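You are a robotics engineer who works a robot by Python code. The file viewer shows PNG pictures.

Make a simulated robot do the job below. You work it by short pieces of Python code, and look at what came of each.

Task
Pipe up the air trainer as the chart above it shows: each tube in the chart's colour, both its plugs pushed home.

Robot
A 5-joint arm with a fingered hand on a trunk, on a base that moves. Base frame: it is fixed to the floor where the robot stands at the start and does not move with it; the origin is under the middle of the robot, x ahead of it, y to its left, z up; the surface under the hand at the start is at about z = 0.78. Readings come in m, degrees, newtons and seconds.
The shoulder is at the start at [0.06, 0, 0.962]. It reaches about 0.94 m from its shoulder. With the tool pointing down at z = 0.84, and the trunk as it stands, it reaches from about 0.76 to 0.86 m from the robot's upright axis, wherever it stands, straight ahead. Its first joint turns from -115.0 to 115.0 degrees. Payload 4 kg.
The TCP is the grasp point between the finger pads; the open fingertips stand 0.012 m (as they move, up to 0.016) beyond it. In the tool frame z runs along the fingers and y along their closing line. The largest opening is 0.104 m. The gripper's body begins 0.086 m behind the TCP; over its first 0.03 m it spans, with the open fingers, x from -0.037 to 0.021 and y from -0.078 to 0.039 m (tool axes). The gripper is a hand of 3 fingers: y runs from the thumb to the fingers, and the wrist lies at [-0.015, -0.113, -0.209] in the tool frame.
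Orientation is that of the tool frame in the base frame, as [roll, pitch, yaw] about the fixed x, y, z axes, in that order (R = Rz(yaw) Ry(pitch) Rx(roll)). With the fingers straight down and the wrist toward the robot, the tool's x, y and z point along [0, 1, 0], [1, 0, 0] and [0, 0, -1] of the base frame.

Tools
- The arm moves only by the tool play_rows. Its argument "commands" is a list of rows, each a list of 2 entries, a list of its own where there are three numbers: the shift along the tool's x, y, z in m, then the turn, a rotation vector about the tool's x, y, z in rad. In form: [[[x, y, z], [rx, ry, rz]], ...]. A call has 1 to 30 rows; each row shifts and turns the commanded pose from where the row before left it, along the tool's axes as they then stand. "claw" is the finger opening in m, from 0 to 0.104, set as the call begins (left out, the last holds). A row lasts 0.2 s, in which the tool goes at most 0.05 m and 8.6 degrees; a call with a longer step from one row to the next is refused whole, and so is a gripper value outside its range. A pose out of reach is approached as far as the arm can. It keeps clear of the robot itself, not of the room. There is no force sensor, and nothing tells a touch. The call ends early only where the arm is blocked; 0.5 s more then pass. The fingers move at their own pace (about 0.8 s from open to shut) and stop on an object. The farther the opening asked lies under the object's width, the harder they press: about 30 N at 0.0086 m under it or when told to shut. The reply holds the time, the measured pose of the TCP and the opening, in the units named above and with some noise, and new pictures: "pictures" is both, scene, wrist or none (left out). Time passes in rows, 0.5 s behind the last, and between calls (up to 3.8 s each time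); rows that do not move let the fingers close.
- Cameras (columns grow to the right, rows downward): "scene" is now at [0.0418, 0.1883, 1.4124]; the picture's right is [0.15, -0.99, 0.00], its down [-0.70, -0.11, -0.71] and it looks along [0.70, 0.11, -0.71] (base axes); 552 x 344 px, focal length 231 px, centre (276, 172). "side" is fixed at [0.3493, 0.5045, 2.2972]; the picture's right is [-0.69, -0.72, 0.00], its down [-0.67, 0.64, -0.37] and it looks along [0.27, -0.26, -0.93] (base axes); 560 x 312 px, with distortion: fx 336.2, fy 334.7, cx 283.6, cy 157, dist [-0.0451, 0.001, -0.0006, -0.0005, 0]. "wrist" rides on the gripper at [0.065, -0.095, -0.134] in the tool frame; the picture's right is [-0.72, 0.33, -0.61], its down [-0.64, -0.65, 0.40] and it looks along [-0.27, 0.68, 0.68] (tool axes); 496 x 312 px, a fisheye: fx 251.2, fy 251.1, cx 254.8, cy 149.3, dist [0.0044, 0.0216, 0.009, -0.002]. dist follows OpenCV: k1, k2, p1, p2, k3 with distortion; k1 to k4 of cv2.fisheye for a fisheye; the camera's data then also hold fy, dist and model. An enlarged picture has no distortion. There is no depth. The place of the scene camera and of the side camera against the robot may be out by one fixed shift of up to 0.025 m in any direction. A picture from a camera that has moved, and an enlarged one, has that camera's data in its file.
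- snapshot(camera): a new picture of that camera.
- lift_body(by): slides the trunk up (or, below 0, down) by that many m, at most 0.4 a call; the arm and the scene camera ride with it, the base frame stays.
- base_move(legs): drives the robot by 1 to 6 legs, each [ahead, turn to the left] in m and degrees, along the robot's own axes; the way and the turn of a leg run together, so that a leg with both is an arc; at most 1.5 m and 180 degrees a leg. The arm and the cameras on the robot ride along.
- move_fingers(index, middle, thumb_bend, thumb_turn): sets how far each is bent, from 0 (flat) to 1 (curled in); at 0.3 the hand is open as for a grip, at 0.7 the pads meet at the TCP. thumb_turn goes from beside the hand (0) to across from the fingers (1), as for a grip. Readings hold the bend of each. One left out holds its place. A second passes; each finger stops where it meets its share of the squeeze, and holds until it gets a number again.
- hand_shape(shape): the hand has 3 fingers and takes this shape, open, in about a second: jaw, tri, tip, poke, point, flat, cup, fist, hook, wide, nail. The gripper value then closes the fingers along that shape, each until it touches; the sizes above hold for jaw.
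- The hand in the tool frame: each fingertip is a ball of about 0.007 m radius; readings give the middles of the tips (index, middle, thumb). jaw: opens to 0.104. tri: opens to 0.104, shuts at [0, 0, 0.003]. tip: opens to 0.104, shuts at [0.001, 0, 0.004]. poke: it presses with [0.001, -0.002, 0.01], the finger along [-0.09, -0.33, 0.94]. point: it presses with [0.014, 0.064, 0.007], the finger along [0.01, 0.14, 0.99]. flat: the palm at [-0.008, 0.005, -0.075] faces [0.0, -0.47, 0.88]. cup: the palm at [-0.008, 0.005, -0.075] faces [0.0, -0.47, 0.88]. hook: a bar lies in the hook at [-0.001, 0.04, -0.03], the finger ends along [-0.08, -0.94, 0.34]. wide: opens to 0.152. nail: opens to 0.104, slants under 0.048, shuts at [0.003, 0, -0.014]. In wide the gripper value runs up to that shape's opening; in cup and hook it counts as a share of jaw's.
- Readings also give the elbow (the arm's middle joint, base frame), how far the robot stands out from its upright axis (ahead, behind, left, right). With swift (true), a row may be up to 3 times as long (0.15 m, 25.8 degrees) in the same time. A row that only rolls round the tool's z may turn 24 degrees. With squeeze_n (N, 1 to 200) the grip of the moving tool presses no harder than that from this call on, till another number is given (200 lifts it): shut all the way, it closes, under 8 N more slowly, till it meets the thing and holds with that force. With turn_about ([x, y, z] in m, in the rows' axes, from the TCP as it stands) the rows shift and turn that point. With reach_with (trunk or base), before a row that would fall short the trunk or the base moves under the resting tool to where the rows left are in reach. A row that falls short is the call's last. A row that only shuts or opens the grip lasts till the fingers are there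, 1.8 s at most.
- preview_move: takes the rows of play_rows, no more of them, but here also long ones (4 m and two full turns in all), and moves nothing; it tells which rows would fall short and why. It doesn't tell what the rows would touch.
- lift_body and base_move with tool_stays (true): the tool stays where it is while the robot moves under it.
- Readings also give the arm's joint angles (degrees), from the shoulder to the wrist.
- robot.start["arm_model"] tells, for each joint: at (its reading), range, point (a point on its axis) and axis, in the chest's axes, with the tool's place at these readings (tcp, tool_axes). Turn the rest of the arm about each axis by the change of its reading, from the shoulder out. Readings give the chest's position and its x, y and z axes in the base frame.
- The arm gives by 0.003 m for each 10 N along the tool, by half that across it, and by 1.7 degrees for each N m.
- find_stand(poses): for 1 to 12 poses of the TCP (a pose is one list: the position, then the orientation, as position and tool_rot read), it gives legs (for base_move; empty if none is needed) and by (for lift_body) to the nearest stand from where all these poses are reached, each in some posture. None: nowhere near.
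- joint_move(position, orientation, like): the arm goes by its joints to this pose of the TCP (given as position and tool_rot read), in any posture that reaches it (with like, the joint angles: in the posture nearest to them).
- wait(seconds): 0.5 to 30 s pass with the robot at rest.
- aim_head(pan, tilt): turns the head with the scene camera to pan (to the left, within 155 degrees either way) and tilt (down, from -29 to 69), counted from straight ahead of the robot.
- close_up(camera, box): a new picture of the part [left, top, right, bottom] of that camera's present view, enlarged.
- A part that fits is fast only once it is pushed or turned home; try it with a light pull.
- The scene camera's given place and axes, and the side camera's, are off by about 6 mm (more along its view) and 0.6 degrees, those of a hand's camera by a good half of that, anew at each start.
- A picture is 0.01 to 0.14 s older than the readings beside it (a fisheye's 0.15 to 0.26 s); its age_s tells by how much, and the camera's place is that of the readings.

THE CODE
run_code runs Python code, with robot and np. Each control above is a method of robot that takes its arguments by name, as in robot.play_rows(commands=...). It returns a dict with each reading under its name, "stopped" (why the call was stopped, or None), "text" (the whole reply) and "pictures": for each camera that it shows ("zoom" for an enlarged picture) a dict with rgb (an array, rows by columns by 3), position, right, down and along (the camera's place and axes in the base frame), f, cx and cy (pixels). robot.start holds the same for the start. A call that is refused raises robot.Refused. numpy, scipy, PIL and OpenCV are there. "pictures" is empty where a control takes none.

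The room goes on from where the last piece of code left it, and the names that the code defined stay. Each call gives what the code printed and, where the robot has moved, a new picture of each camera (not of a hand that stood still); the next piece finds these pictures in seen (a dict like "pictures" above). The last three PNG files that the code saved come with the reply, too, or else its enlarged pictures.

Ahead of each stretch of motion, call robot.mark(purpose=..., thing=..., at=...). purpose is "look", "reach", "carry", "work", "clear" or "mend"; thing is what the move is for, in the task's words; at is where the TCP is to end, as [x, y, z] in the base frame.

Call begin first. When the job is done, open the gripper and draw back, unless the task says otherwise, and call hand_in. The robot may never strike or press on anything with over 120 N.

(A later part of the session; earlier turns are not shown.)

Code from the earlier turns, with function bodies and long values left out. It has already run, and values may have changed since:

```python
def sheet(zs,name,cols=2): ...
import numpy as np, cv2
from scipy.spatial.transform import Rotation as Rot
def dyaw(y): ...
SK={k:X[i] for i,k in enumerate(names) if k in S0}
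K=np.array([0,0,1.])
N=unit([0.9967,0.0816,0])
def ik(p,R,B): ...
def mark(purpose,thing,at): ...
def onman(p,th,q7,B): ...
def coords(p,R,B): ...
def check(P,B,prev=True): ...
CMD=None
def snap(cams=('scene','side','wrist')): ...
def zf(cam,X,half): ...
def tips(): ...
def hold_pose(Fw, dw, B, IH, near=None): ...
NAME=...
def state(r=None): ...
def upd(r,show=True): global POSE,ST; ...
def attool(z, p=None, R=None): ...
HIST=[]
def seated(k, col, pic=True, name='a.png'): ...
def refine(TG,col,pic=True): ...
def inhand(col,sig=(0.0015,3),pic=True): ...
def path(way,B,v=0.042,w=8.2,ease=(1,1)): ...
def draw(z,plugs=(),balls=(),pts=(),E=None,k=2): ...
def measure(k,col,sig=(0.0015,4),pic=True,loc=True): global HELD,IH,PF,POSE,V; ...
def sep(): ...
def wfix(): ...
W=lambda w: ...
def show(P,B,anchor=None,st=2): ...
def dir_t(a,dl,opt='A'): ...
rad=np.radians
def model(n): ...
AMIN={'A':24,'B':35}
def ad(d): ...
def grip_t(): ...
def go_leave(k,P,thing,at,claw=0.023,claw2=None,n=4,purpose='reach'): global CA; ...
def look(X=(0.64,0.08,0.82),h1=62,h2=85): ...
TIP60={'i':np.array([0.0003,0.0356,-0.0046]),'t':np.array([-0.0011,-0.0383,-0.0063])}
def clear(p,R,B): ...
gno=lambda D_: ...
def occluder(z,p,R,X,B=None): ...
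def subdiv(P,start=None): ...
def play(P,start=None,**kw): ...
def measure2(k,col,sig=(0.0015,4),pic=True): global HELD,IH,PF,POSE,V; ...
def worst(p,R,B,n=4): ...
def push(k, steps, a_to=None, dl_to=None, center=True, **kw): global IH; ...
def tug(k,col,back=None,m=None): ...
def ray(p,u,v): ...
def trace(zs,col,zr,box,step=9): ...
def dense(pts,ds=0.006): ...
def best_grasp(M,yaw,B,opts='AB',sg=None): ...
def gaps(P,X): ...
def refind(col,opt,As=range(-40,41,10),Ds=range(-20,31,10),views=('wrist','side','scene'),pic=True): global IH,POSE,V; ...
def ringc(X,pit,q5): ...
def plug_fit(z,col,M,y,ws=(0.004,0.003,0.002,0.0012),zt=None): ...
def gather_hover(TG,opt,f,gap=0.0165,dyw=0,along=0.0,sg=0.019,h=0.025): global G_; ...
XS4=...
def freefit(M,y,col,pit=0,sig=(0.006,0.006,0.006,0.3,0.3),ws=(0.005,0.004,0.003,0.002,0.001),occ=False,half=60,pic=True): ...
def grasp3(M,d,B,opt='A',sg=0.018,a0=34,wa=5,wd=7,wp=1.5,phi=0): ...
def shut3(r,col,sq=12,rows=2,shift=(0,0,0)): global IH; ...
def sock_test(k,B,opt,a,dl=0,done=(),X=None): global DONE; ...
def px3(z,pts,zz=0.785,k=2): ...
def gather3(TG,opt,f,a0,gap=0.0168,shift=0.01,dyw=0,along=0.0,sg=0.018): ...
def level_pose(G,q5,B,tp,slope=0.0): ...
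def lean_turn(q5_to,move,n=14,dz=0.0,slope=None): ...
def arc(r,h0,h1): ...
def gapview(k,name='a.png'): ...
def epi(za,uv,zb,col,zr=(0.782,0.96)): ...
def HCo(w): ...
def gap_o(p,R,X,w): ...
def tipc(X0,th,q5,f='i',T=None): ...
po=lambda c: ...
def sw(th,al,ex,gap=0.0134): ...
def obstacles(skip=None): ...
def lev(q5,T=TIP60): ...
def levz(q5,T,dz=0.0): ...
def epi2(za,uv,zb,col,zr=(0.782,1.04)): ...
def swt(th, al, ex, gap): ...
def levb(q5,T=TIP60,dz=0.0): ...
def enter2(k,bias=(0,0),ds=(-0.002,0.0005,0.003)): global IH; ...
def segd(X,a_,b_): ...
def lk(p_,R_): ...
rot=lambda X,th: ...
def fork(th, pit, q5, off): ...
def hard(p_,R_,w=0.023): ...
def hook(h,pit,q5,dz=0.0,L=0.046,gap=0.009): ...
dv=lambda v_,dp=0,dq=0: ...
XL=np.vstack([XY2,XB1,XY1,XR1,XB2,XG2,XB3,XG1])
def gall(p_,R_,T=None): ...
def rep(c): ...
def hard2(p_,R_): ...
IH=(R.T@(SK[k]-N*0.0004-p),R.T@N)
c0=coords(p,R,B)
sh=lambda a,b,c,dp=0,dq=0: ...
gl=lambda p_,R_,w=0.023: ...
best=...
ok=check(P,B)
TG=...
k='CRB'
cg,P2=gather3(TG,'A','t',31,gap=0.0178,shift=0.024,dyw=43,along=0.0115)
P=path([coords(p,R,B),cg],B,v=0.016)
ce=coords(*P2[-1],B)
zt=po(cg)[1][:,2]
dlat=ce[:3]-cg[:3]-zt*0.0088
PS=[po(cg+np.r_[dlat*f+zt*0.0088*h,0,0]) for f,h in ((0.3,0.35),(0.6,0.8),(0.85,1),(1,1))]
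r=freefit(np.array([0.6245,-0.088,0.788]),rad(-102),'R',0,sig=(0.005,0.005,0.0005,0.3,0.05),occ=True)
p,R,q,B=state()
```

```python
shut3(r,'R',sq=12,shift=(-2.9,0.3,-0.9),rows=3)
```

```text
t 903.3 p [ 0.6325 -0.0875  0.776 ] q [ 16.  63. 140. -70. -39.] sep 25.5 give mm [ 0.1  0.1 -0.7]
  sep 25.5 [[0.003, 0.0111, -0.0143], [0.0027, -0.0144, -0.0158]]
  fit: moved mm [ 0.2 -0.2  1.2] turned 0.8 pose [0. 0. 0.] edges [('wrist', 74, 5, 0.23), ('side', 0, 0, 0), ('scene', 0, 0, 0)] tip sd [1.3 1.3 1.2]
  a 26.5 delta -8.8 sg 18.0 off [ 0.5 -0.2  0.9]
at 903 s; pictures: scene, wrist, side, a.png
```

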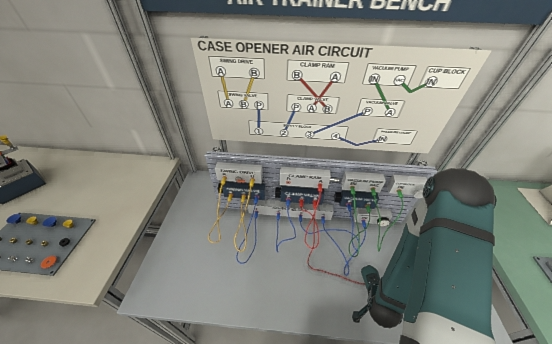

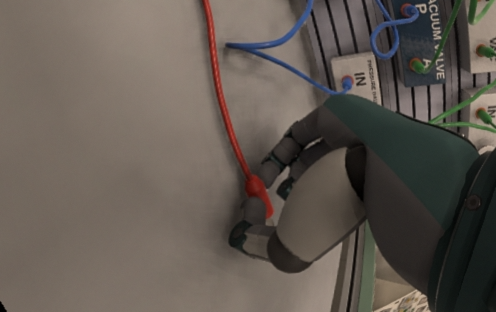

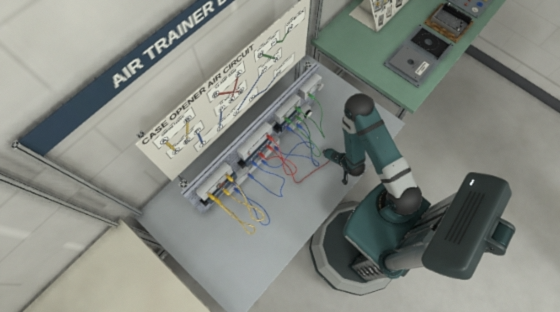

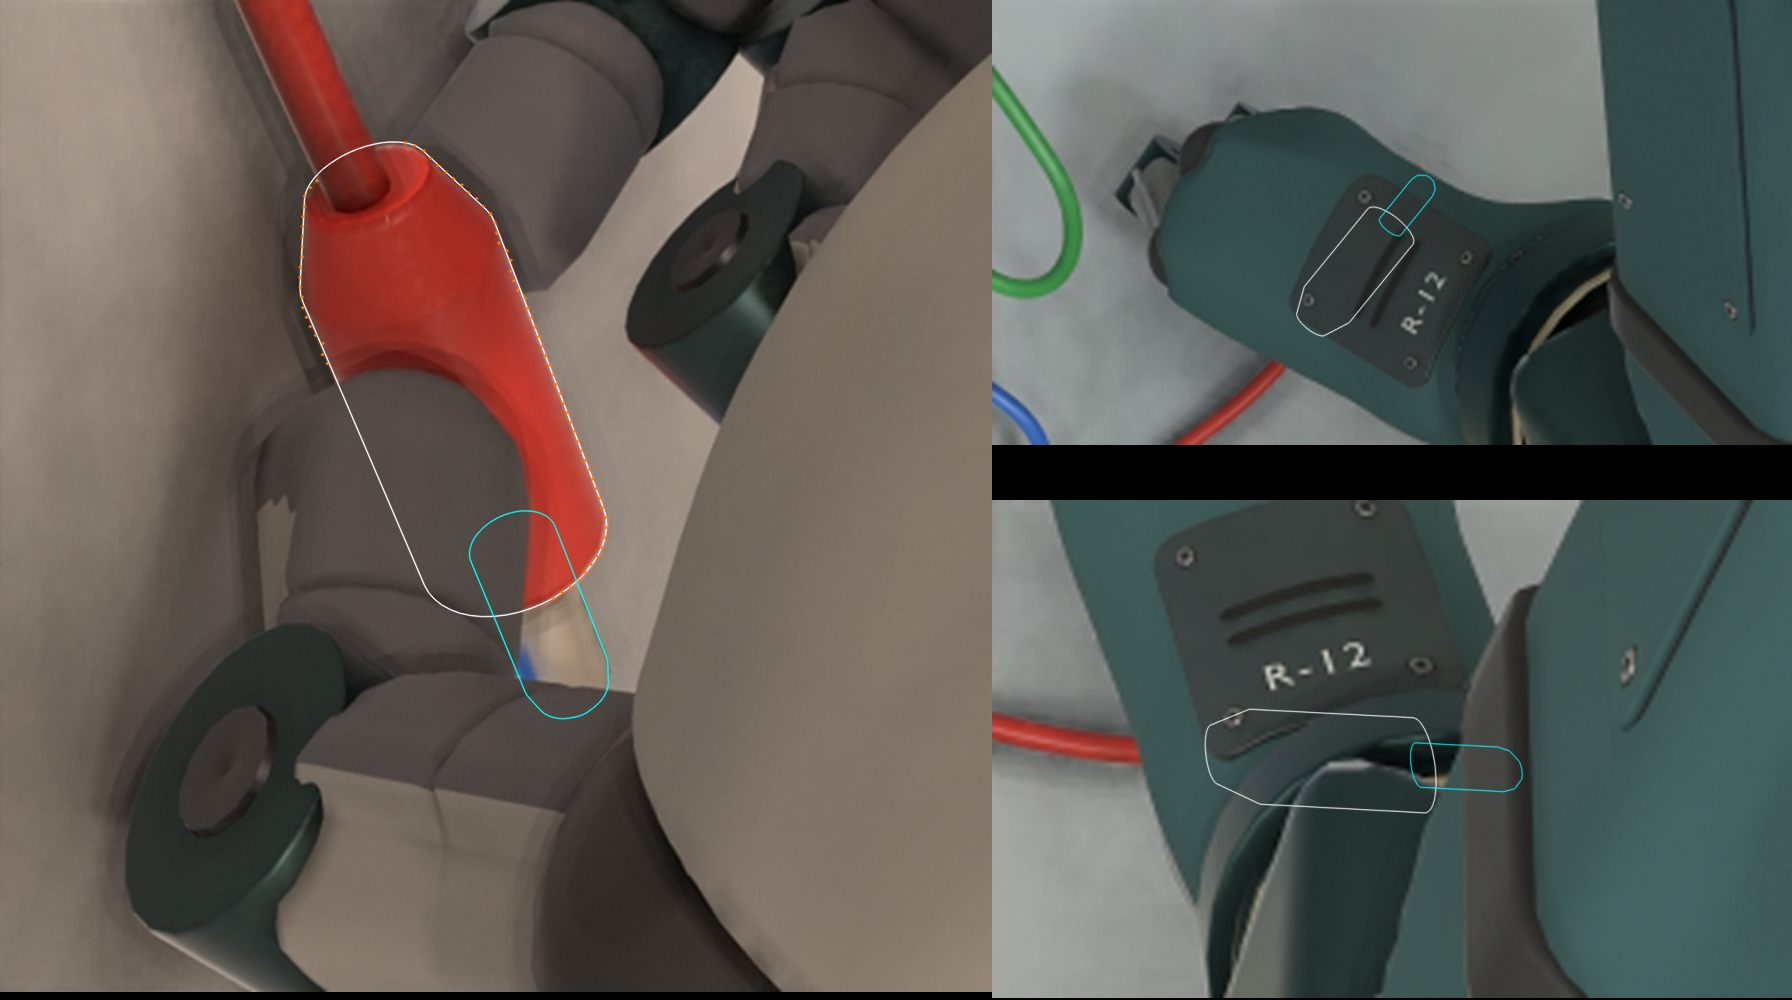

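```python
p,R,q,B=state(); g,sg=grip_t(); n=dir_t(27,-3,'A'); IHs=IH; IH=(g+n*sg,n)
def vp(X,yaw,pitch,Bt):
    d=dyaw(rad(yaw))*np.cos(rad(pitch))+K*np.sin(rad(pitch)); return coords(*hold_pose(np.array(X),d,Bt,(g,IH[1])),Bt)
for dz in (0.12,0.15):
    Bt=B+[0,0,dz,0]; cs=coords(p+K*(dz+0.02)+[-0.02,0,0],R,Bt)
    print('ride',[gap_o(p+K*h+[-0.02,0,0],R,XL,0.023)[0] for h in np.linspace(0.02,dz+0.02,6)])
    way=[cs,vp((0.565,-0.03,0.95),-55,5,Bt),vp((0.56,0.07,0.975),-28,6,Bt),vp((0.60,0.155,1.01),-10,6,Bt),vp((0.68,0.22,1.035),2,4,Bt),coords(*hold_pose(SK[k]-N*(0.028+sg),N,Bt,(g,dir_t(30,-3,'A'))),Bt)]
    P=path(way,Bt); print(gaps(P,XL)); show(P,Bt,SK['CVB']-N*.03,st=3)
IH=IHs
```

```text
ride [56, 47, 40, 38, 37, 43]
[42, 32, 27, 35, 45, 67, 93, 105, 93, 74, 63, 65, 77, 72, 64, 60]
[ 0.605 -0.083  0.919] [ 16.  59. 146. -71. -43.] [0.145 0.144] head -75 pitch 2 len 0.295 dir -135/-1
[ 0.571 -0.036  0.94 ] [  7.  52. 154. -63. -57.] [0.158 0.183] head -54 pitch 5 len 0.297 dir -147/3
[0.569 0.056 0.962] [-12.  45. 156. -56. -63.] [0.178 0.199] head -30 pitch 6 len 0.270 dir -163/8
[0.613 0.155 1.001] [-26.  33. 147. -32. -70.] [0.214 0.17 ] head -9 pitch 6 len 0.228 dir 176/19
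[0.709 0.225 1.025] [-29.  35. 124.  -4. -81.] [0.233 0.097] head 3 pitch 4 len 0.175 dir 145/35
[0.791 0.246 1.019] [-27.  43. 105.   8. -86.] [0.225 0.033] head 6 pitch 3 len 0.144 dir 110/41
[0.791 0.246 1.019] [-27.  43. 105.   8. -86.] [0.225 0.033] head 6 pitch 3 len 0.144 dir 110/41
ride [56, 45, 39, 36, 43, 55]
[47, 34, 28, 35, 45, 67, 93, 105, 93, 74, 63, 65, 77, 72, 64, 60]
[ 0.605 -0.083  0.944] [ 16.  60. 146. -71. -43.] [0.169 0.149] head -75 pitch 2 len 0.296 dir -135/4
[ 0.571 -0.036  0.94 ] [  7.  59. 150. -66. -57.] [0.158 0.183] head -54 pitch 5 len 0.297 dir -147/3
[0.569 0.056 0.962] [-12.  53. 153. -61. -63.] [0.178 0.199] head -30 pitch 6 len 0.270 dir -163/8
[0.613 0.155 1.001] [-26.  40. 145. -36. -70.] [0.214 0.17 ] head -9 pitch 6 len 0.228 dir 176/19
[0.709 0.225 1.025] [-29.  39. 123.  -8. -81.] [0.233 0.097] head 3 pitch 4 len 0.175 dir 145/35
[0.791 0.246 1.019] [-27.  47. 104.   5. -86.] [0.225 0.033] head 6 pitch 3 len 0.144 dir 110/41
[0.791 0.246 1.019] [-27.  47. 104.   5. -86.] [0.225 0.033] head 6 pitch 3 len 0.144 dir 110/41
at 903 s; pictures: none, as the robot has not moved
```

```python
import inspect
p,R,q,B=state(); print(p,np.degrees(q),B, ad(IH[1]), grip_t(), AMIN, CMD[0], k)
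```

```text
[ 0.6325 -0.0875  0.776 ] [ 15.9  62.7 140.1 -69.6 -39.3] [0.2254 0.013  1.1836 0.0233] (np.float64(26.522740885521017), np.float64(-8.762858806745369), 'A') (array([ 0.0033, -0.0019, -0.0141]), np.float64(0.017976870811777745)) {'A': 24, 'B': 28} [ 0.6324 -0.0875  0.7768] CRB
at 903 s; pictures: none, as the robot has not moved
```

```python
look((0.70,0.10,0.88),75,100)
```

```text
at 903 s; pictures: a.png, b.png, c.png
```

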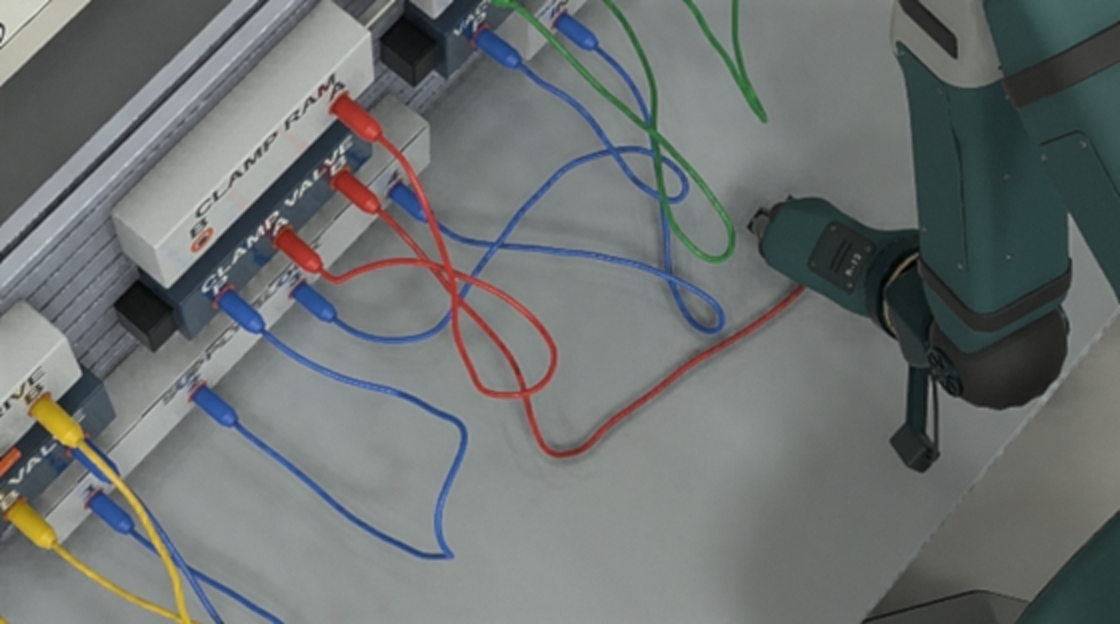

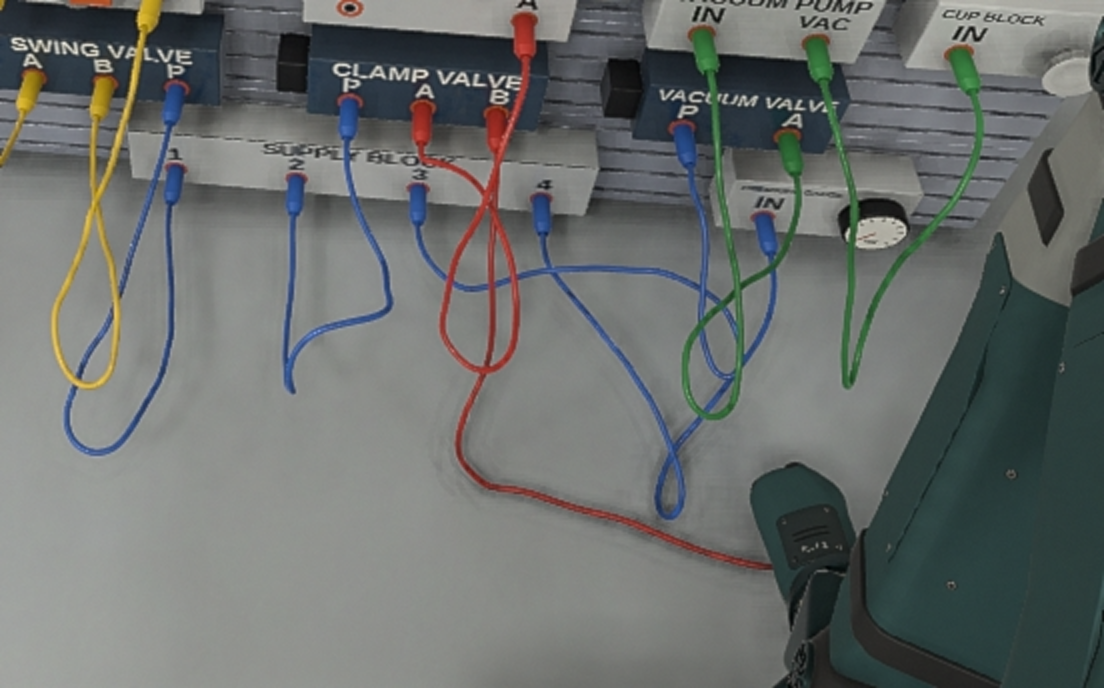

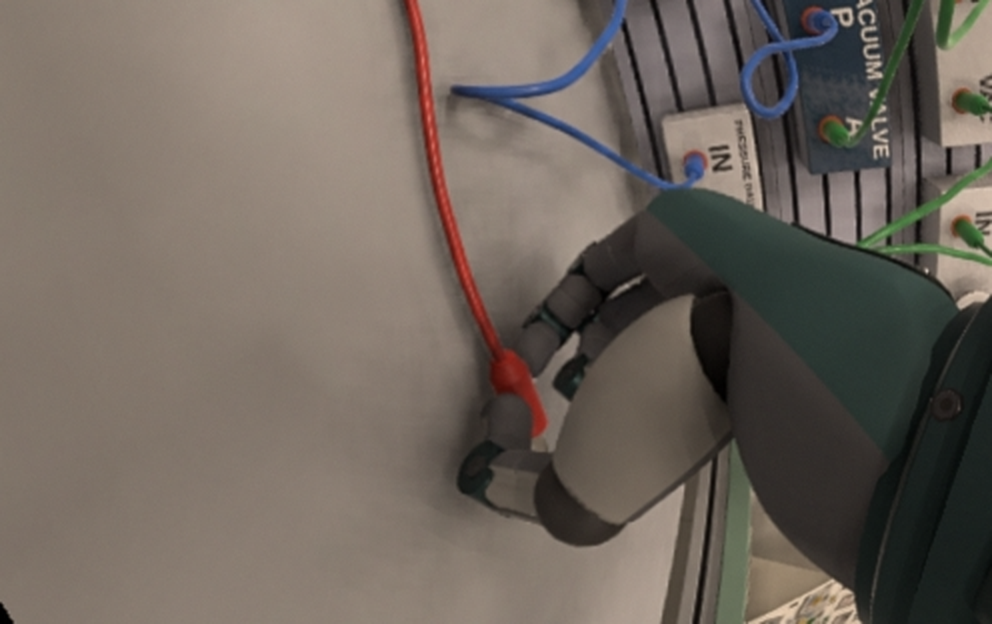

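```python
p,R,q,B=state(); g,sg=grip_t(); print(SK['CVB'],SK['CRB'],SK['CRA'])
for h in (0.06,0.1,0.15,0.2):
    Bt=B.copy(); Bt[2]+=h
    for back in (0.028,0.0):
        pp=hold_pose(SK[k]-N*(back+sg),N,Bt,(g,dir_t(30,-3,'A'))); c=clear(*pp,Bt); print(h,back,pp[0],np.degrees(c[2]).round(0),np.round(c[:2],4),hard(*pp),gap_o(*pp,XL,0.012))
print(robot.start['arm_model'] if 0 else [ (j['range']) for j in robot.start['arm_model']['joints']] if 'joints' in robot.start['arm_model'] else robot.start['arm_model'].keys())
for nm in ['XG2','XR1','XB2','XS4','XB3','XG1']:
    X=globals()[nm]; i=np.argmin(X@N); print(nm,X[i].round(3),X[:,2].min().round(3),X[:,2].max().round(3))
```

```text
[0.8355 0.1477 0.9343] [0.827  0.2523 1.0293] [0.8359 0.1427 1.0293]
0.06 0.028 [0.7912 0.2458 1.0191] [-27.  36. 106.  15. -86.] [0.2253 0.0326] 33 (62, 3)
0.06 0.0 [0.8192 0.248  1.0192] [-26.  39. 100.  18. -87.] [0.225  0.0046] 5 (59, 3)
0.1 0.028 [0.7912 0.2458 1.0191] [-27.  41. 106.  10. -86.] [0.2253 0.0326] 33 (62, 3)
0.1 0.0 [0.8192 0.248  1.0192] [-26.  44. 100.  13. -87.] [0.225  0.0046] 5 (59, 3)
0.15 0.028 [0.7912 0.2458 1.0191] [-27.  47. 104.   5. -86.] [0.2253 0.0326] 33 (62, 3)
0.15 0.0 [0.8192 0.248  1.0192] [-26.  50.  98.   9. -87.] [0.225  0.0046] 5 (59, 3)
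0.2 0.028 [0.7912 0.2458 1.0191] [-27.  54. 101.   0. -86.] [0.2253 0.0326] 33 (62, 3)
0.2 0.0 [0.8192 0.248  1.0192] [-26.  57.  95.   4. -87.] [0.225  0.0046] 5 (59, 3)
dict_keys(['at', 'range', 'point', 'axis', 'slides', 'tcp', 'tool_axes'])
XG2 [0.647 0.011 0.949] 0.915 1.029
XR1 [0.67  0.138 0.893] 0.886 1.029
XB2 [ 0.699 -0.011  0.898] 0.839 0.934
XS4 [ 0.625 -0.005  0.787] 0.785 0.839
XB3 [0.636 0.264 0.922] 0.837 0.948
XG1 [ 0.701 -0.076  0.892] 0.882 1.029
at 903 s; pictures: none, as the robot has not moved
```

```python
for h in (0.1,0.13,0.16):
  Bt=B.copy(); Bt[2]+=h; print('h',h)
  for (x,y,yaw) in [(0.60,-0.06,-72),(0.585,-0.03,-60),(0.58,0.02,-50),(0.585,0.07,-40),(0.6,0.12,-28),(0.62,0.17,-15)]:
    s=''
    for z in (0.84,0.87,0.90,0.93,0.96):
        c=vp((x,y,z),yaw,4,Bt); pp=(c[:3],onman(c[:3],c[3],c[4],Bt)); qq=np.degrees(ik(*pp,Bt)[0]); s+=' z%.2f J3 %.0f J4 %.0f gap %d |'%(z,qq[2],qq[3],gap_o(*pp,np.vstack([XL,XS4]),0.012)[0])
    print(x,y,yaw,s)
```

```text
h 0.1
0.6 -0.06 -72  z0.84 J3 137 J4 -66 gap 32 | z0.87 J3 141 J4 -65 gap 25 | z0.90 J3 145 J4 -62 gap 23 | z0.93 J3 148 J4 -59 gap 23 | z0.96 J3 151 J4 -54 gap 27 |
0.585 -0.03 -60  z0.84 J3 138 J4 -59 gap 28 | z0.87 J3 142 J4 -57 gap 17 | z0.90 J3 146 J4 -54 gap 15 | z0.93 J3 149 J4 -51 gap 13 | z0.96 J3 152 J4 -46 gap 16 |
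0.58 0.02 -50  z0.84 J3 139 J4 -60 gap 59 | z0.87 J3 143 J4 -58 gap 47 | z0.90 J3 147 J4 -55 gap 37 | z0.93 J3 151 J4 -52 gap 38 | z0.96 J3 153 J4 -47 gap 40 |
0.585 0.07 -40  z0.84 J3 138 J4 -57 gap 57 | z0.87 J3 142 J4 -55 gap 55 | z0.90 J3 146 J4 -52 gap 56 | z0.93 J3 149 J4 -49 gap 65 | z0.96 J3 152 J4 -44 gap 75 |
0.6 0.12 -28  z0.84 J3 134 J4 -48 gap 54 | z0.87 J3 138 J4 -46 gap 42 | z0.90 J3 141 J4 -43 gap 44 | z0.93 J3 144 J4 -39 gap 56 | z0.96 J3 146 J4 -35 gap 60 |
0.62 0.17 -15  z0.84 J3 127 J4 -36 gap 26 | z0.87 J3 131 J4 -34 gap 26 | z0.90 J3 134 J4 -31 gap 27 | z0.93 J3 137 J4 -28 gap 23 | z0.96 J3 139 J4 -24 gap 26 |
h 0.13
0.6 -0.06 -72  z0.84 J3 132 J4 -67 gap 32 | z0.87 J3 137 J4 -66 gap 25 | z0.90 J3 141 J4 -65 gap 23 | z0.93 J3 145 J4 -62 gap 23 | z0.96 J3 148 J4 -59 gap 27 |
0.585 -0.03 -60  z0.84 J3 134 J4 -60 gap 28 | z0.87 J3 138 J4 -59 gap 17 | z0.90 J3 142 J4 -57 gap 15 | z0.93 J3 146 J4 -54 gap 13 | z0.96 J3 149 J4 -51 gap 16 |
0.58 0.02 -50  z0.84 J3 135 J4 -61 gap 59 | z0.87 J3 139 J4 -60 gap 47 | z0.90 J3 143 J4 -58 gap 37 | z0.93 J3 147 J4 -55 gap 38 | z0.96 J3 151 J4 -52 gap 40 |
0.585 0.07 -40  z0.84 J3 134 J4 -59 gap 57 | z0.87 J3 138 J4 -57 gap 55 | z0.90 J3 142 J4 -55 gap 56 | z0.93 J3 146 J4 -52 gap 65 | z0.96 J3 149 J4 -49 gap 75 |
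0.6 0.12 -28  z0.84 J3 130 J4 -49 gap 54 | z0.87 J3 134 J4 -48 gap 42 | z0.90 J3 138 J4 -46 gap 44 | z0.93 J3 141 J4 -43 gap 56 | z0.96 J3 144 J4 -39 gap 60 |
0.62 0.17 -15  z0.84 J3 124 J4 -38 gap 26 | z0.87 J3 127 J4 -36 gap 26 | z0.90 J3 131 J4 -34 gap 27 | z0.93 J3 134 J4 -31 gap 23 | z0.96 J3 137 J4 -28 gap 26 |
h 0.16
0.6 -0.06 -72  z0.84 J3 128 J4 -68 gap 32 | z0.87 J3 132 J4 -67 gap 25 | z0.90 J3 137 J4 -66 gap 23 | z0.93 J3 141 J4 -65 gap 23 | z0.96 J3 145 J4 -62 gap 27 |
0.585 -0.03 -60  z0.84 J3 129 J4 -61 gap 28 | z0.87 J3 134 J4 -60 gap 17 | z0.90 J3 138 J4 -59 gap 15 | z0.93 J3 142 J4 -57 gap 13 | z0.96 J3 146 J4 -54 gap 16 |
0.58 0.02 -50  z0.84 J3 130 J4 -62 gap 59 | z0.87 J3 135 J4 -61 gap 47 | z0.90 J3 139 J4 -60 gap 37 | z0.93 J3 143 J4 -58 gap 38 | z0.96 J3 147 J4 -55 gap 40 |
0.585 0.07 -40  z0.84 J3 129 J4 -60 gap 57 | z0.87 J3 134 J4 -59 gap 55 | z0.90 J3 138 J4 -57 gap 56 | z0.93 J3 142 J4 -55 gap 65 | z0.96 J3 146 J4 -52 gap 75 |
0.6 0.12 -28  z0.84 J3 125 J4 -50 gap 54 | z0.87 J3 130 J4 -49 gap 42 | z0.90 J3 134 J4 -48 gap 44 | z0.93 J3 138 J4 -46 gap 56 | z0.96 J3 141 J4 -43 gap 60 |
0.62 0.17 -15  z0.84 J3 120 J4 -39 gap 26 | z0.87 J3 124 J4 -38 gap 26 | z0.90 J3 127 J4 -36 gap 27 | z0.93 J3 131 J4 -34 gap 23 | z0.96 J3 134 J4 -31 gap 26 |
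at 903 s; pictures: none, as the robot has not moved
```

```python
mark('carry','plug to socket '+NAME[k],SK[k]-N*.018); st=CMD
P=[(st[0]+K*h+np.array([-b,0.3*b,0]),st[1]) for h,b in zip((0.002,0.0035,0.006,0.011,0.018),(0,0,0.001,0.004,0.010))]
P=[(pp,onman(pp,*coords(*st,B)[3:],B)) for pp,_ in P]
print(np.degrees(Rot.from_matrix(st[1].T@P[0][1]).as_rotvec()))
if check(P,B):
    play(P,start=st,claw=0.0,squeeze_n=16); wfix(); print(sep())
    if sep()>=17:
        IH=inhand('R'); print(ad(IH[1]),grip_t()); sheet(HIST[-2:],'b.png')
```

```text
[-0.1863  0.3364  0.0618]
rows 5 min table 0.003 panel 0.117 far 0.000 qmin [ 16.  60. 141. -71. -39.] qmax [ 16.  62. 144. -70. -39.]
every row is in reach
  t 904.9 p [ 0.6238 -0.0854  0.7939] q [ 16.  60. 144. -70. -39.] sep 23.5 give mm [ 1.3 -1.  -0.8]
23.475306174787153
  fit: moved mm [-0.5  0.6  1.2] turned 4.6 pose [0. 0. 0.] edges [('wrist', 74, 3, 0.22), ('side', 0, 0, 0), ('scene', 0, 0, 0)] tip sd [1.3 1.3 1.2]
  a 23.5 delta -5.3 sg 17.7 off [ 0.7 -0.5  1.5]
(np.float64(23.51803907716536), np.float64(-5.328458080262906), 'A') (array([ 0.0027, -0.0012, -0.0129]), np.float64(0.0177346709180442))
at 905 s; pictures: scene, wrist, side, a.png, b.png
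```

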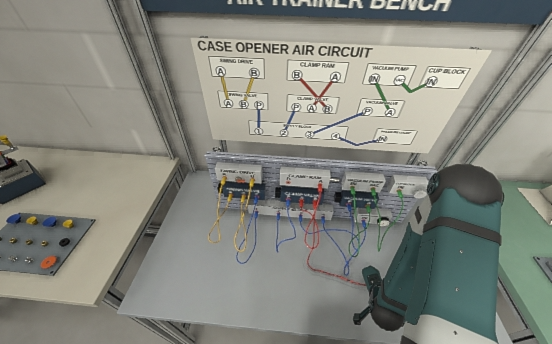

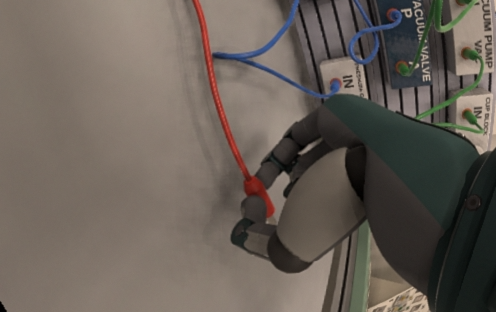

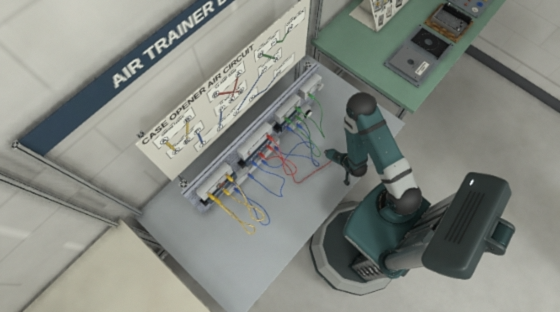

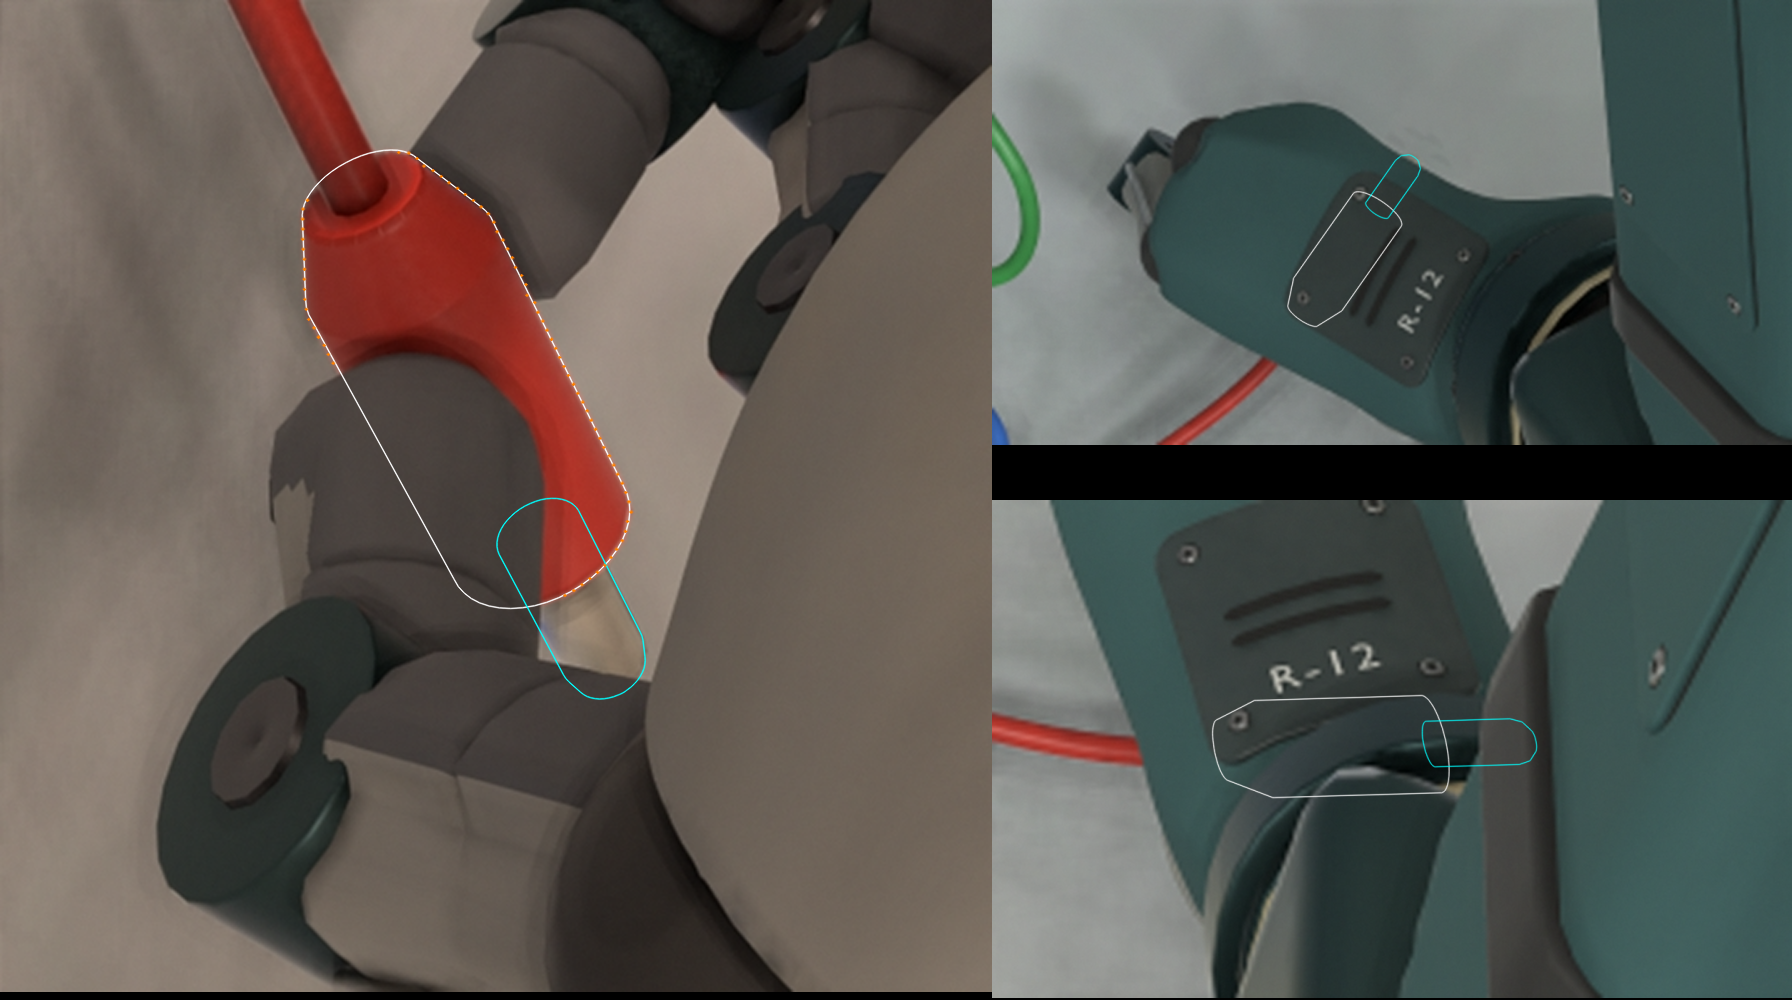

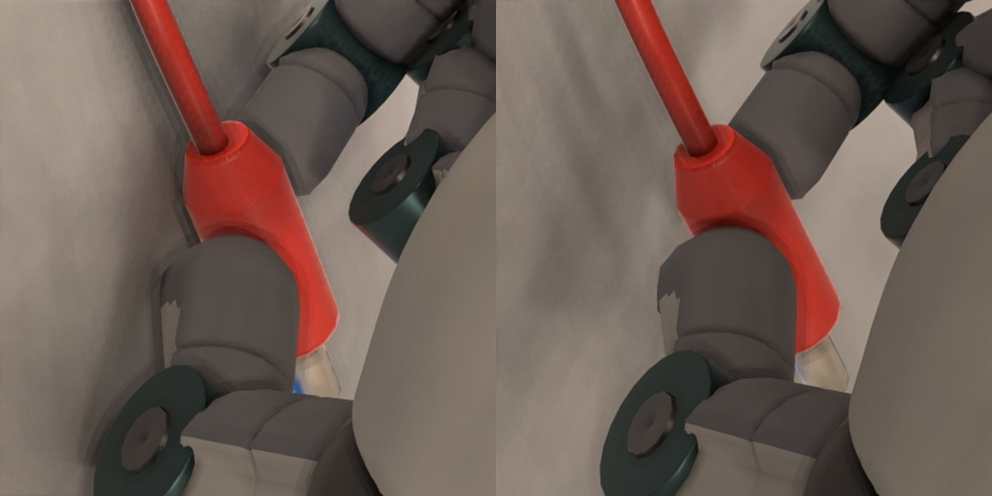

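```python
p,R,q,B=state(); g,sg=grip_t(); h=0.09
Bt=B.copy(); Bt[2]+=h; c0=coords(p+K*h,R,Bt)
AMIN['A']=27
def way_(c0,Bt):
    pre=coords(*hold_pose(SK[k]-N*(0.028+sg),N,Bt,(g,dir_t(26,-4,'A'))),Bt)
    return [c0,vp((0.592,-0.05,0.862),-66,4,Bt),vp((0.577,0.0,0.86),-52,5,Bt),vp((0.585,0.065,0.88),-37,6,Bt),vp((0.60,0.125,0.93),-23,6,Bt),vp((0.64,0.18,0.995),-10,6,Bt),vp((0.71,0.228,1.03),2,4,Bt),pre]
P=path(way_(c0,Bt),Bt); show(P,Bt,anchor=SK['CVB']-N*0.03,st=1); print(gaps(P,np.vstack([XL,XS4]))); print(gaps([(p+K*z,R) for z in np.linspace(0,h,6)],np.vstack([XL,XS4])))
```

```text
[ 0.618 -0.084  0.876] [ 16.  60. 143. -67. -42.] [0.101 0.129] head -78 pitch 4 len 0.290 dir -133/-10
[ 0.607 -0.076  0.861] [ 14.  60. 142. -61. -46.] [0.083 0.144] head -73 pitch 4 len 0.295 dir -135/-13
[ 0.595 -0.058  0.852] [ 11.  61. 142. -58. -50.] [0.071 0.158] head -66 pitch 4 len 0.295 dir -140/-14
[ 0.585 -0.031  0.85 ] [  6.  62. 143. -58. -53.] [0.068 0.168] head -58 pitch 5 len 0.290 dir -145/-15
[ 0.582 -0.001  0.85 ] [  0.  62. 144. -59. -55.] [0.067 0.175] head -50 pitch 5 len 0.280 dir -151/-16
[0.586 0.035 0.859] [ -7.  60. 145. -57. -57.] [0.076 0.175] head -42 pitch 6 len 0.261 dir -158/-15
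[0.594 0.071 0.876] [-13.  55. 145. -53. -58.] [0.093 0.169] head -34 pitch 6 len 0.242 dir -165/-12
[0.601 0.102 0.902] [-18.  48. 145. -45. -60.] [0.117 0.159] head -27 pitch 6 len 0.226 dir -172/-6
[0.612 0.13  0.93 ] [-22.  41. 145. -35. -63.] [0.144 0.15 ] head -21 pitch 6 len 0.213 dir -178/1
[0.627 0.153 0.96 ] [-25.  35. 142. -25. -66.] [0.172 0.142] head -15 pitch 6 len 0.201 dir 175/10
[0.649 0.177 0.986] [-27.  30. 138. -15. -70.] [0.197 0.133] head -10 pitch 6 len 0.191 dir 168/18
[0.676 0.2   1.006] [-28.  29. 131.  -5. -74.] [0.216 0.114] head -4 pitch 5 len 0.180 dir 159/26
[0.709 0.22  1.019] [-28.  31. 122.   5. -79.] [0.227 0.093] head 1 pitch 4 len 0.169 dir 146/34
[0.747 0.235 1.02 ] [-28.  35. 113.  11. -83.] [0.227 0.075] head 4 pitch 3 len 0.154 dir 131/38
[0.775 0.242 1.02 ] [-27.  39. 106.  15. -84.] [0.226 0.047] head 5 pitch 3 len 0.147 dir 117/40
[0.79  0.245 1.02 ] [-27.  40. 103.  17. -85.] [0.226 0.033] head 5 pitch 3 len 0.144 dir 110/41
[0.79  0.245 1.02 ] [-27.  40. 103.  17. -85.] [0.226 0.033] head 5 pitch 3 len 0.144 dir 110/41
[30, 26, 24, 21, 44, 62, 53, 51, 47, 38, 35, 48, 71, 69, 65, 60]
[47, 43, 35, 31, 28, 27]
at 905 s; pictures: none, as the robot has not moved
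```

```python
upd(robot.lift_body(by=0.10)); wfix(); print(sep())
p,R,q,B=state(); print(B); CMD=(p,R); CA=(p,R)
IH=inhand('R'); sheet(HIST[-2:],'b.png'); sheet([draw(zf('side',np.array([0.68,0.06,0.85]),62),k=2)],'c.png',1)
```

```text
t 906.8 stop None p [ 0.6229 -0.0855  0.8928] w 0.0083 q [ 15.9  59.7 143.7 -70.3 -39.3] tips [0.0028, 0.011, -0.014] [0.0011, -0.0124, -0.0148] bend [0.75, 1.0, 0.5, 1.0]
23.475306174787153
[0.2253 0.0129 1.2812 0.0233]
  fit: moved mm [-0.1  0.2  0.3] turned 0.5 pose [0. 0. 0.] edges [('wrist', 74, 3, 0.27), ('side', 0, 0, 0), ('scene', 0, 0, 0)] tip sd [1.3 1.3 1.2]
  a 23.1 delta -5.0 sg 17.9 off [ 0.8 -0.3  1.7]
at 907 s; pictures: scene, wrist, side, a.png, b.png, c.png
```

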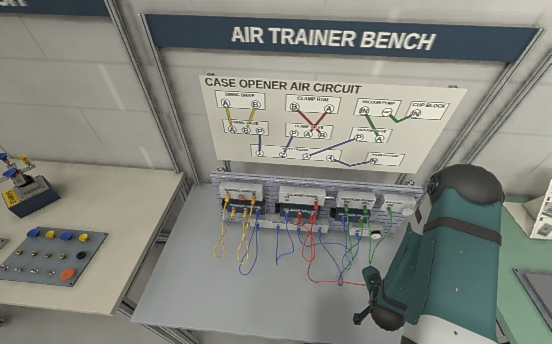

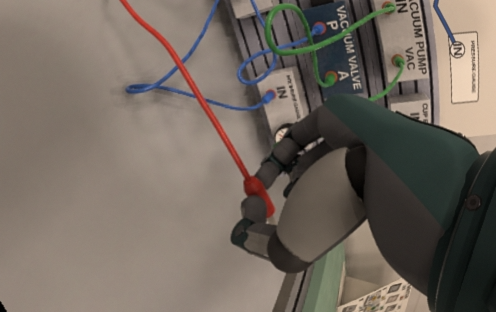

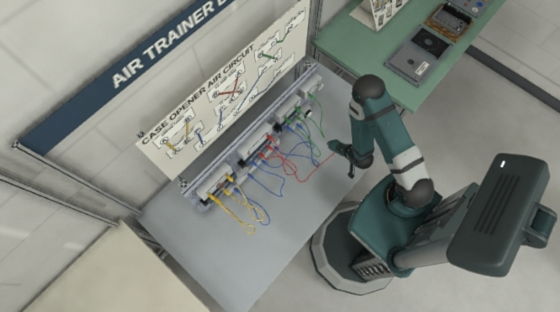

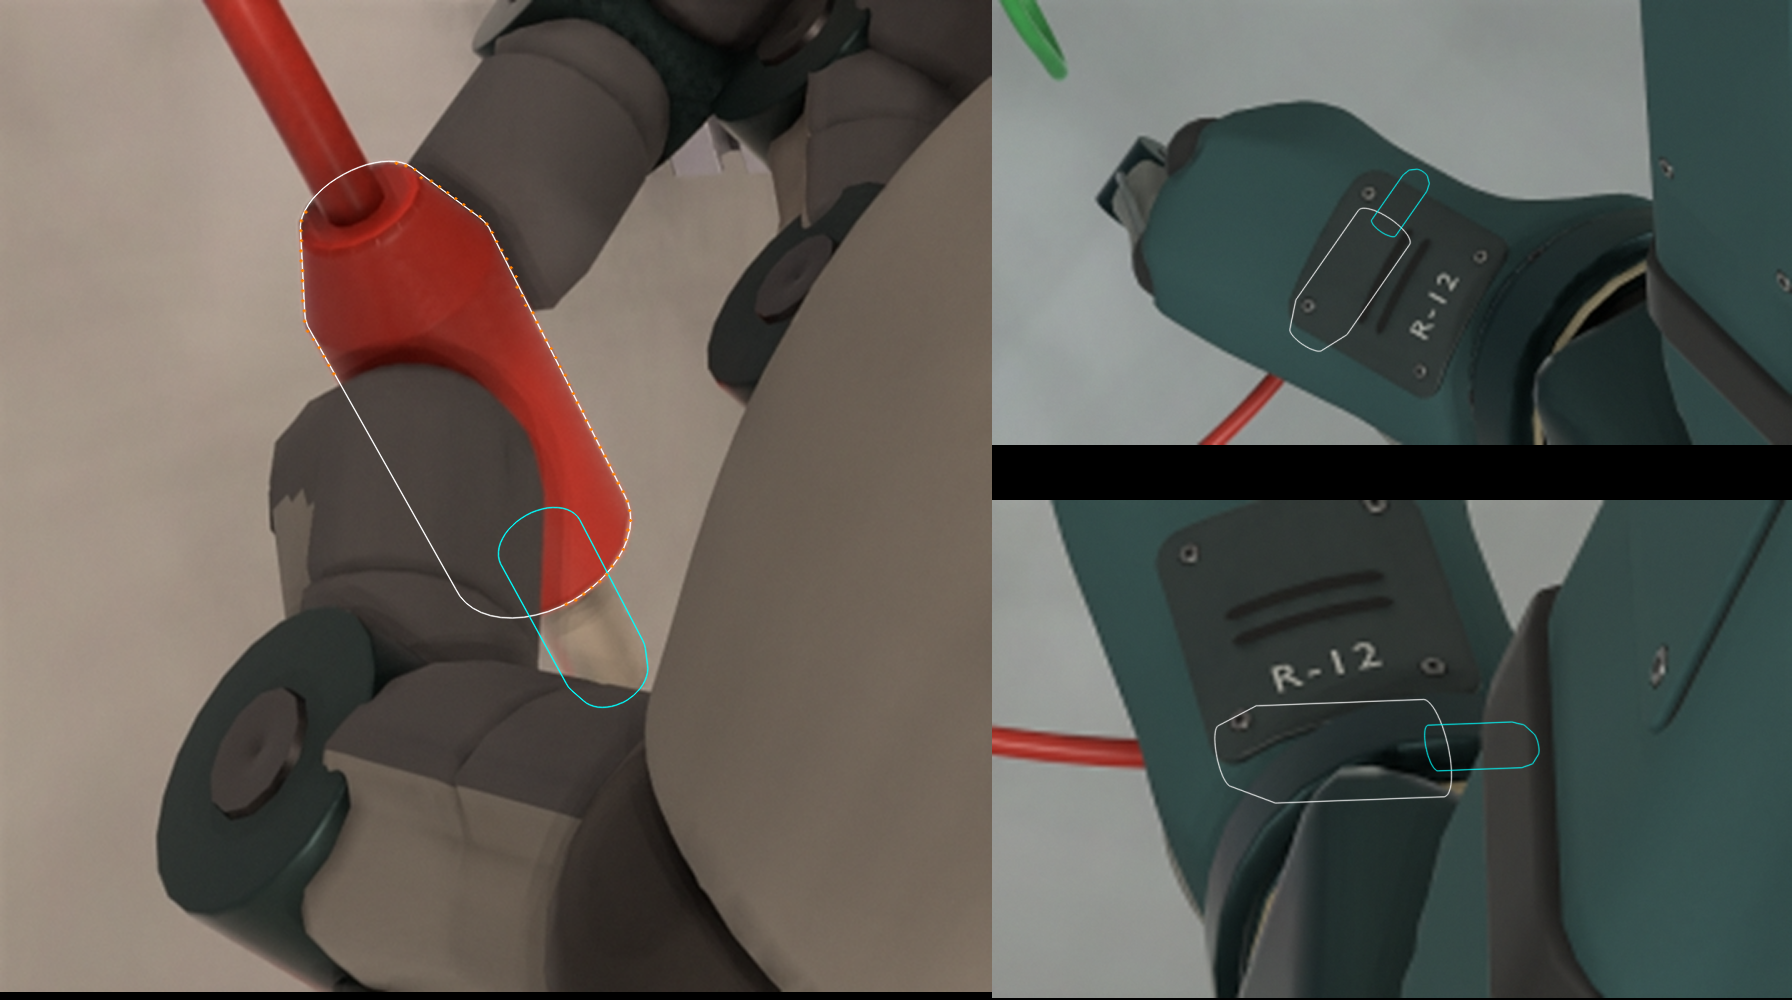

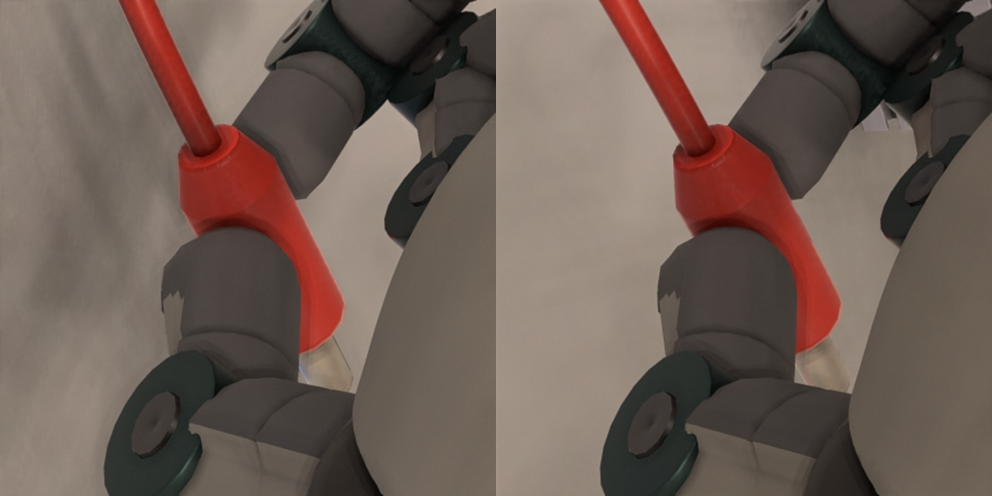

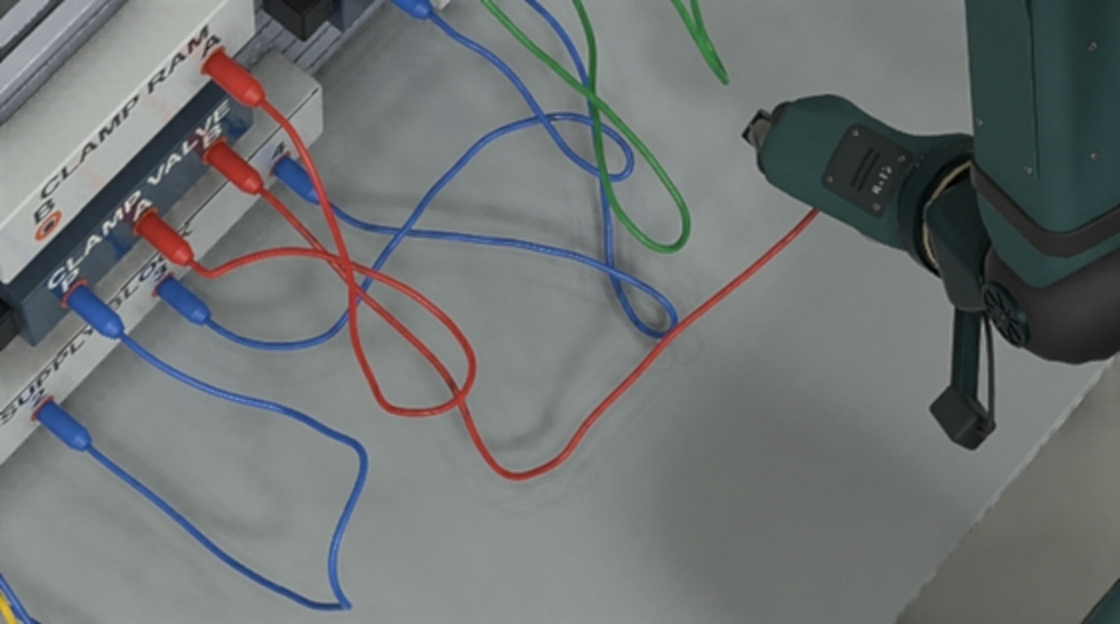

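```python
p,R,q,B=state(); g,sg=grip_t(); c0=coords(p,R,B)
pre=coords(*hold_pose(SK[k]-N*(0.028+sg),N,B,(g,dir_t(24,-4,'A'))),B)
way=[c0,vp((0.592,-0.05,0.878),-66,3,B),vp((0.577,0.0,0.876),-52,3,B),vp((0.587,0.065,0.893),-37,3,B),vp((0.603,0.125,0.94),-23,3,B),vp((0.64,0.18,0.998),-10,3,B),vp((0.71,0.228,1.03),2,2,B),pre]
P=path(way,B); show(P,B,st=2); print(gaps(P,np.vstack([XL,XS4])))
Q=np.degrees([ik(*x,B)[0] for x in P]); print(Q[:,2].max())
if Q[:,2].max()<146 and check(P,B):
    mark('carry','plug to socket '+NAME[k],pre[:3]); play(P,start=(p,onman(p,c0[3],c0[4],B))); wfix(); print(sep())
    measure(k,'R',sig=(0.002,6)); sheet(HIST[-2:],'b.png')
```

```text
[ 0.618 -0.084  0.887] [ 16.  59. 143. -66. -41.] [0.112 0.128] head -78 pitch 4 
[ 0.596 -0.06   0.868] [ 12.  58. 142. -54. -49.] [0.088 0.152] head -67 pitch 3 
[ 0.581 -0.006  0.866] [  1.  58. 144. -52. -54.] [0.082 0.175] head -52 pitch 3 
[0.593 0.065 0.885] [-12.  52. 144. -44. -57.] [0.1   0.165] head -36 pitch 3 
[0.612 0.126 0.936] [-22.  40. 142. -28. -62.] [0.149 0.148] head -22 pitch 3 
[0.648 0.176 0.989] [-27.  31. 135.  -9. -69.] [0.199 0.133] head -10 pitch 3 
[0.708 0.22  1.02 ] [-28.  33. 120.   8. -79.] [0.227 0.092] head 1 pitch 2 
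[0.775 0.242 1.02 ] [-27.  40. 104.  17. -83.] [0.227 0.046] head 4 pitch 1 
[0.789 0.245 1.02 ] [-27.  42. 101.  19. -84.] [0.226 0.032] head 4 pitch 1 
[30, 25, 23, 16, 37, 52, 51, 49, 46, 39, 37, 49, 71, 69, 64, 60]
144.25066696239435
rows 16 min table 0.082 panel 0.032 far 0.000 qmin [-28.  31. 101. -66. -84.] qmax [ 16.  59. 144.  19. -41.]
every row is in reach
  t 910.4 p [0.7908 0.2427 1.0209] q [-26.  42. 101.  19. -84.] sep 21.9 give mm [ 1.7 -1.9  0.3]
21.8572642386919
  localize [] shift mm [0. 0. 0.] deg [0. 0. 0.] res []
  fit: moved mm [ 0.6 -1.5 -0.9] turned 6.0 pose [ 0.4 -1.2  0.2] edges [('wrist', 76, 2, 0.51), ('side', 0, 0, 0), ('scene', 38, 3, 0.64)] tip sd [0.5 0.3 0.6]
  a 18.3 delta -1.5 sg 16.7 off [ 0.2 -1.   0.6]
  tip off [-12.3  -1.5   4.8] face off [-27.2  -2.8   3.8] dir deg [4.9 3.6]
at 910 s; pictures: scene, wrist, side, a.png, b.png
```

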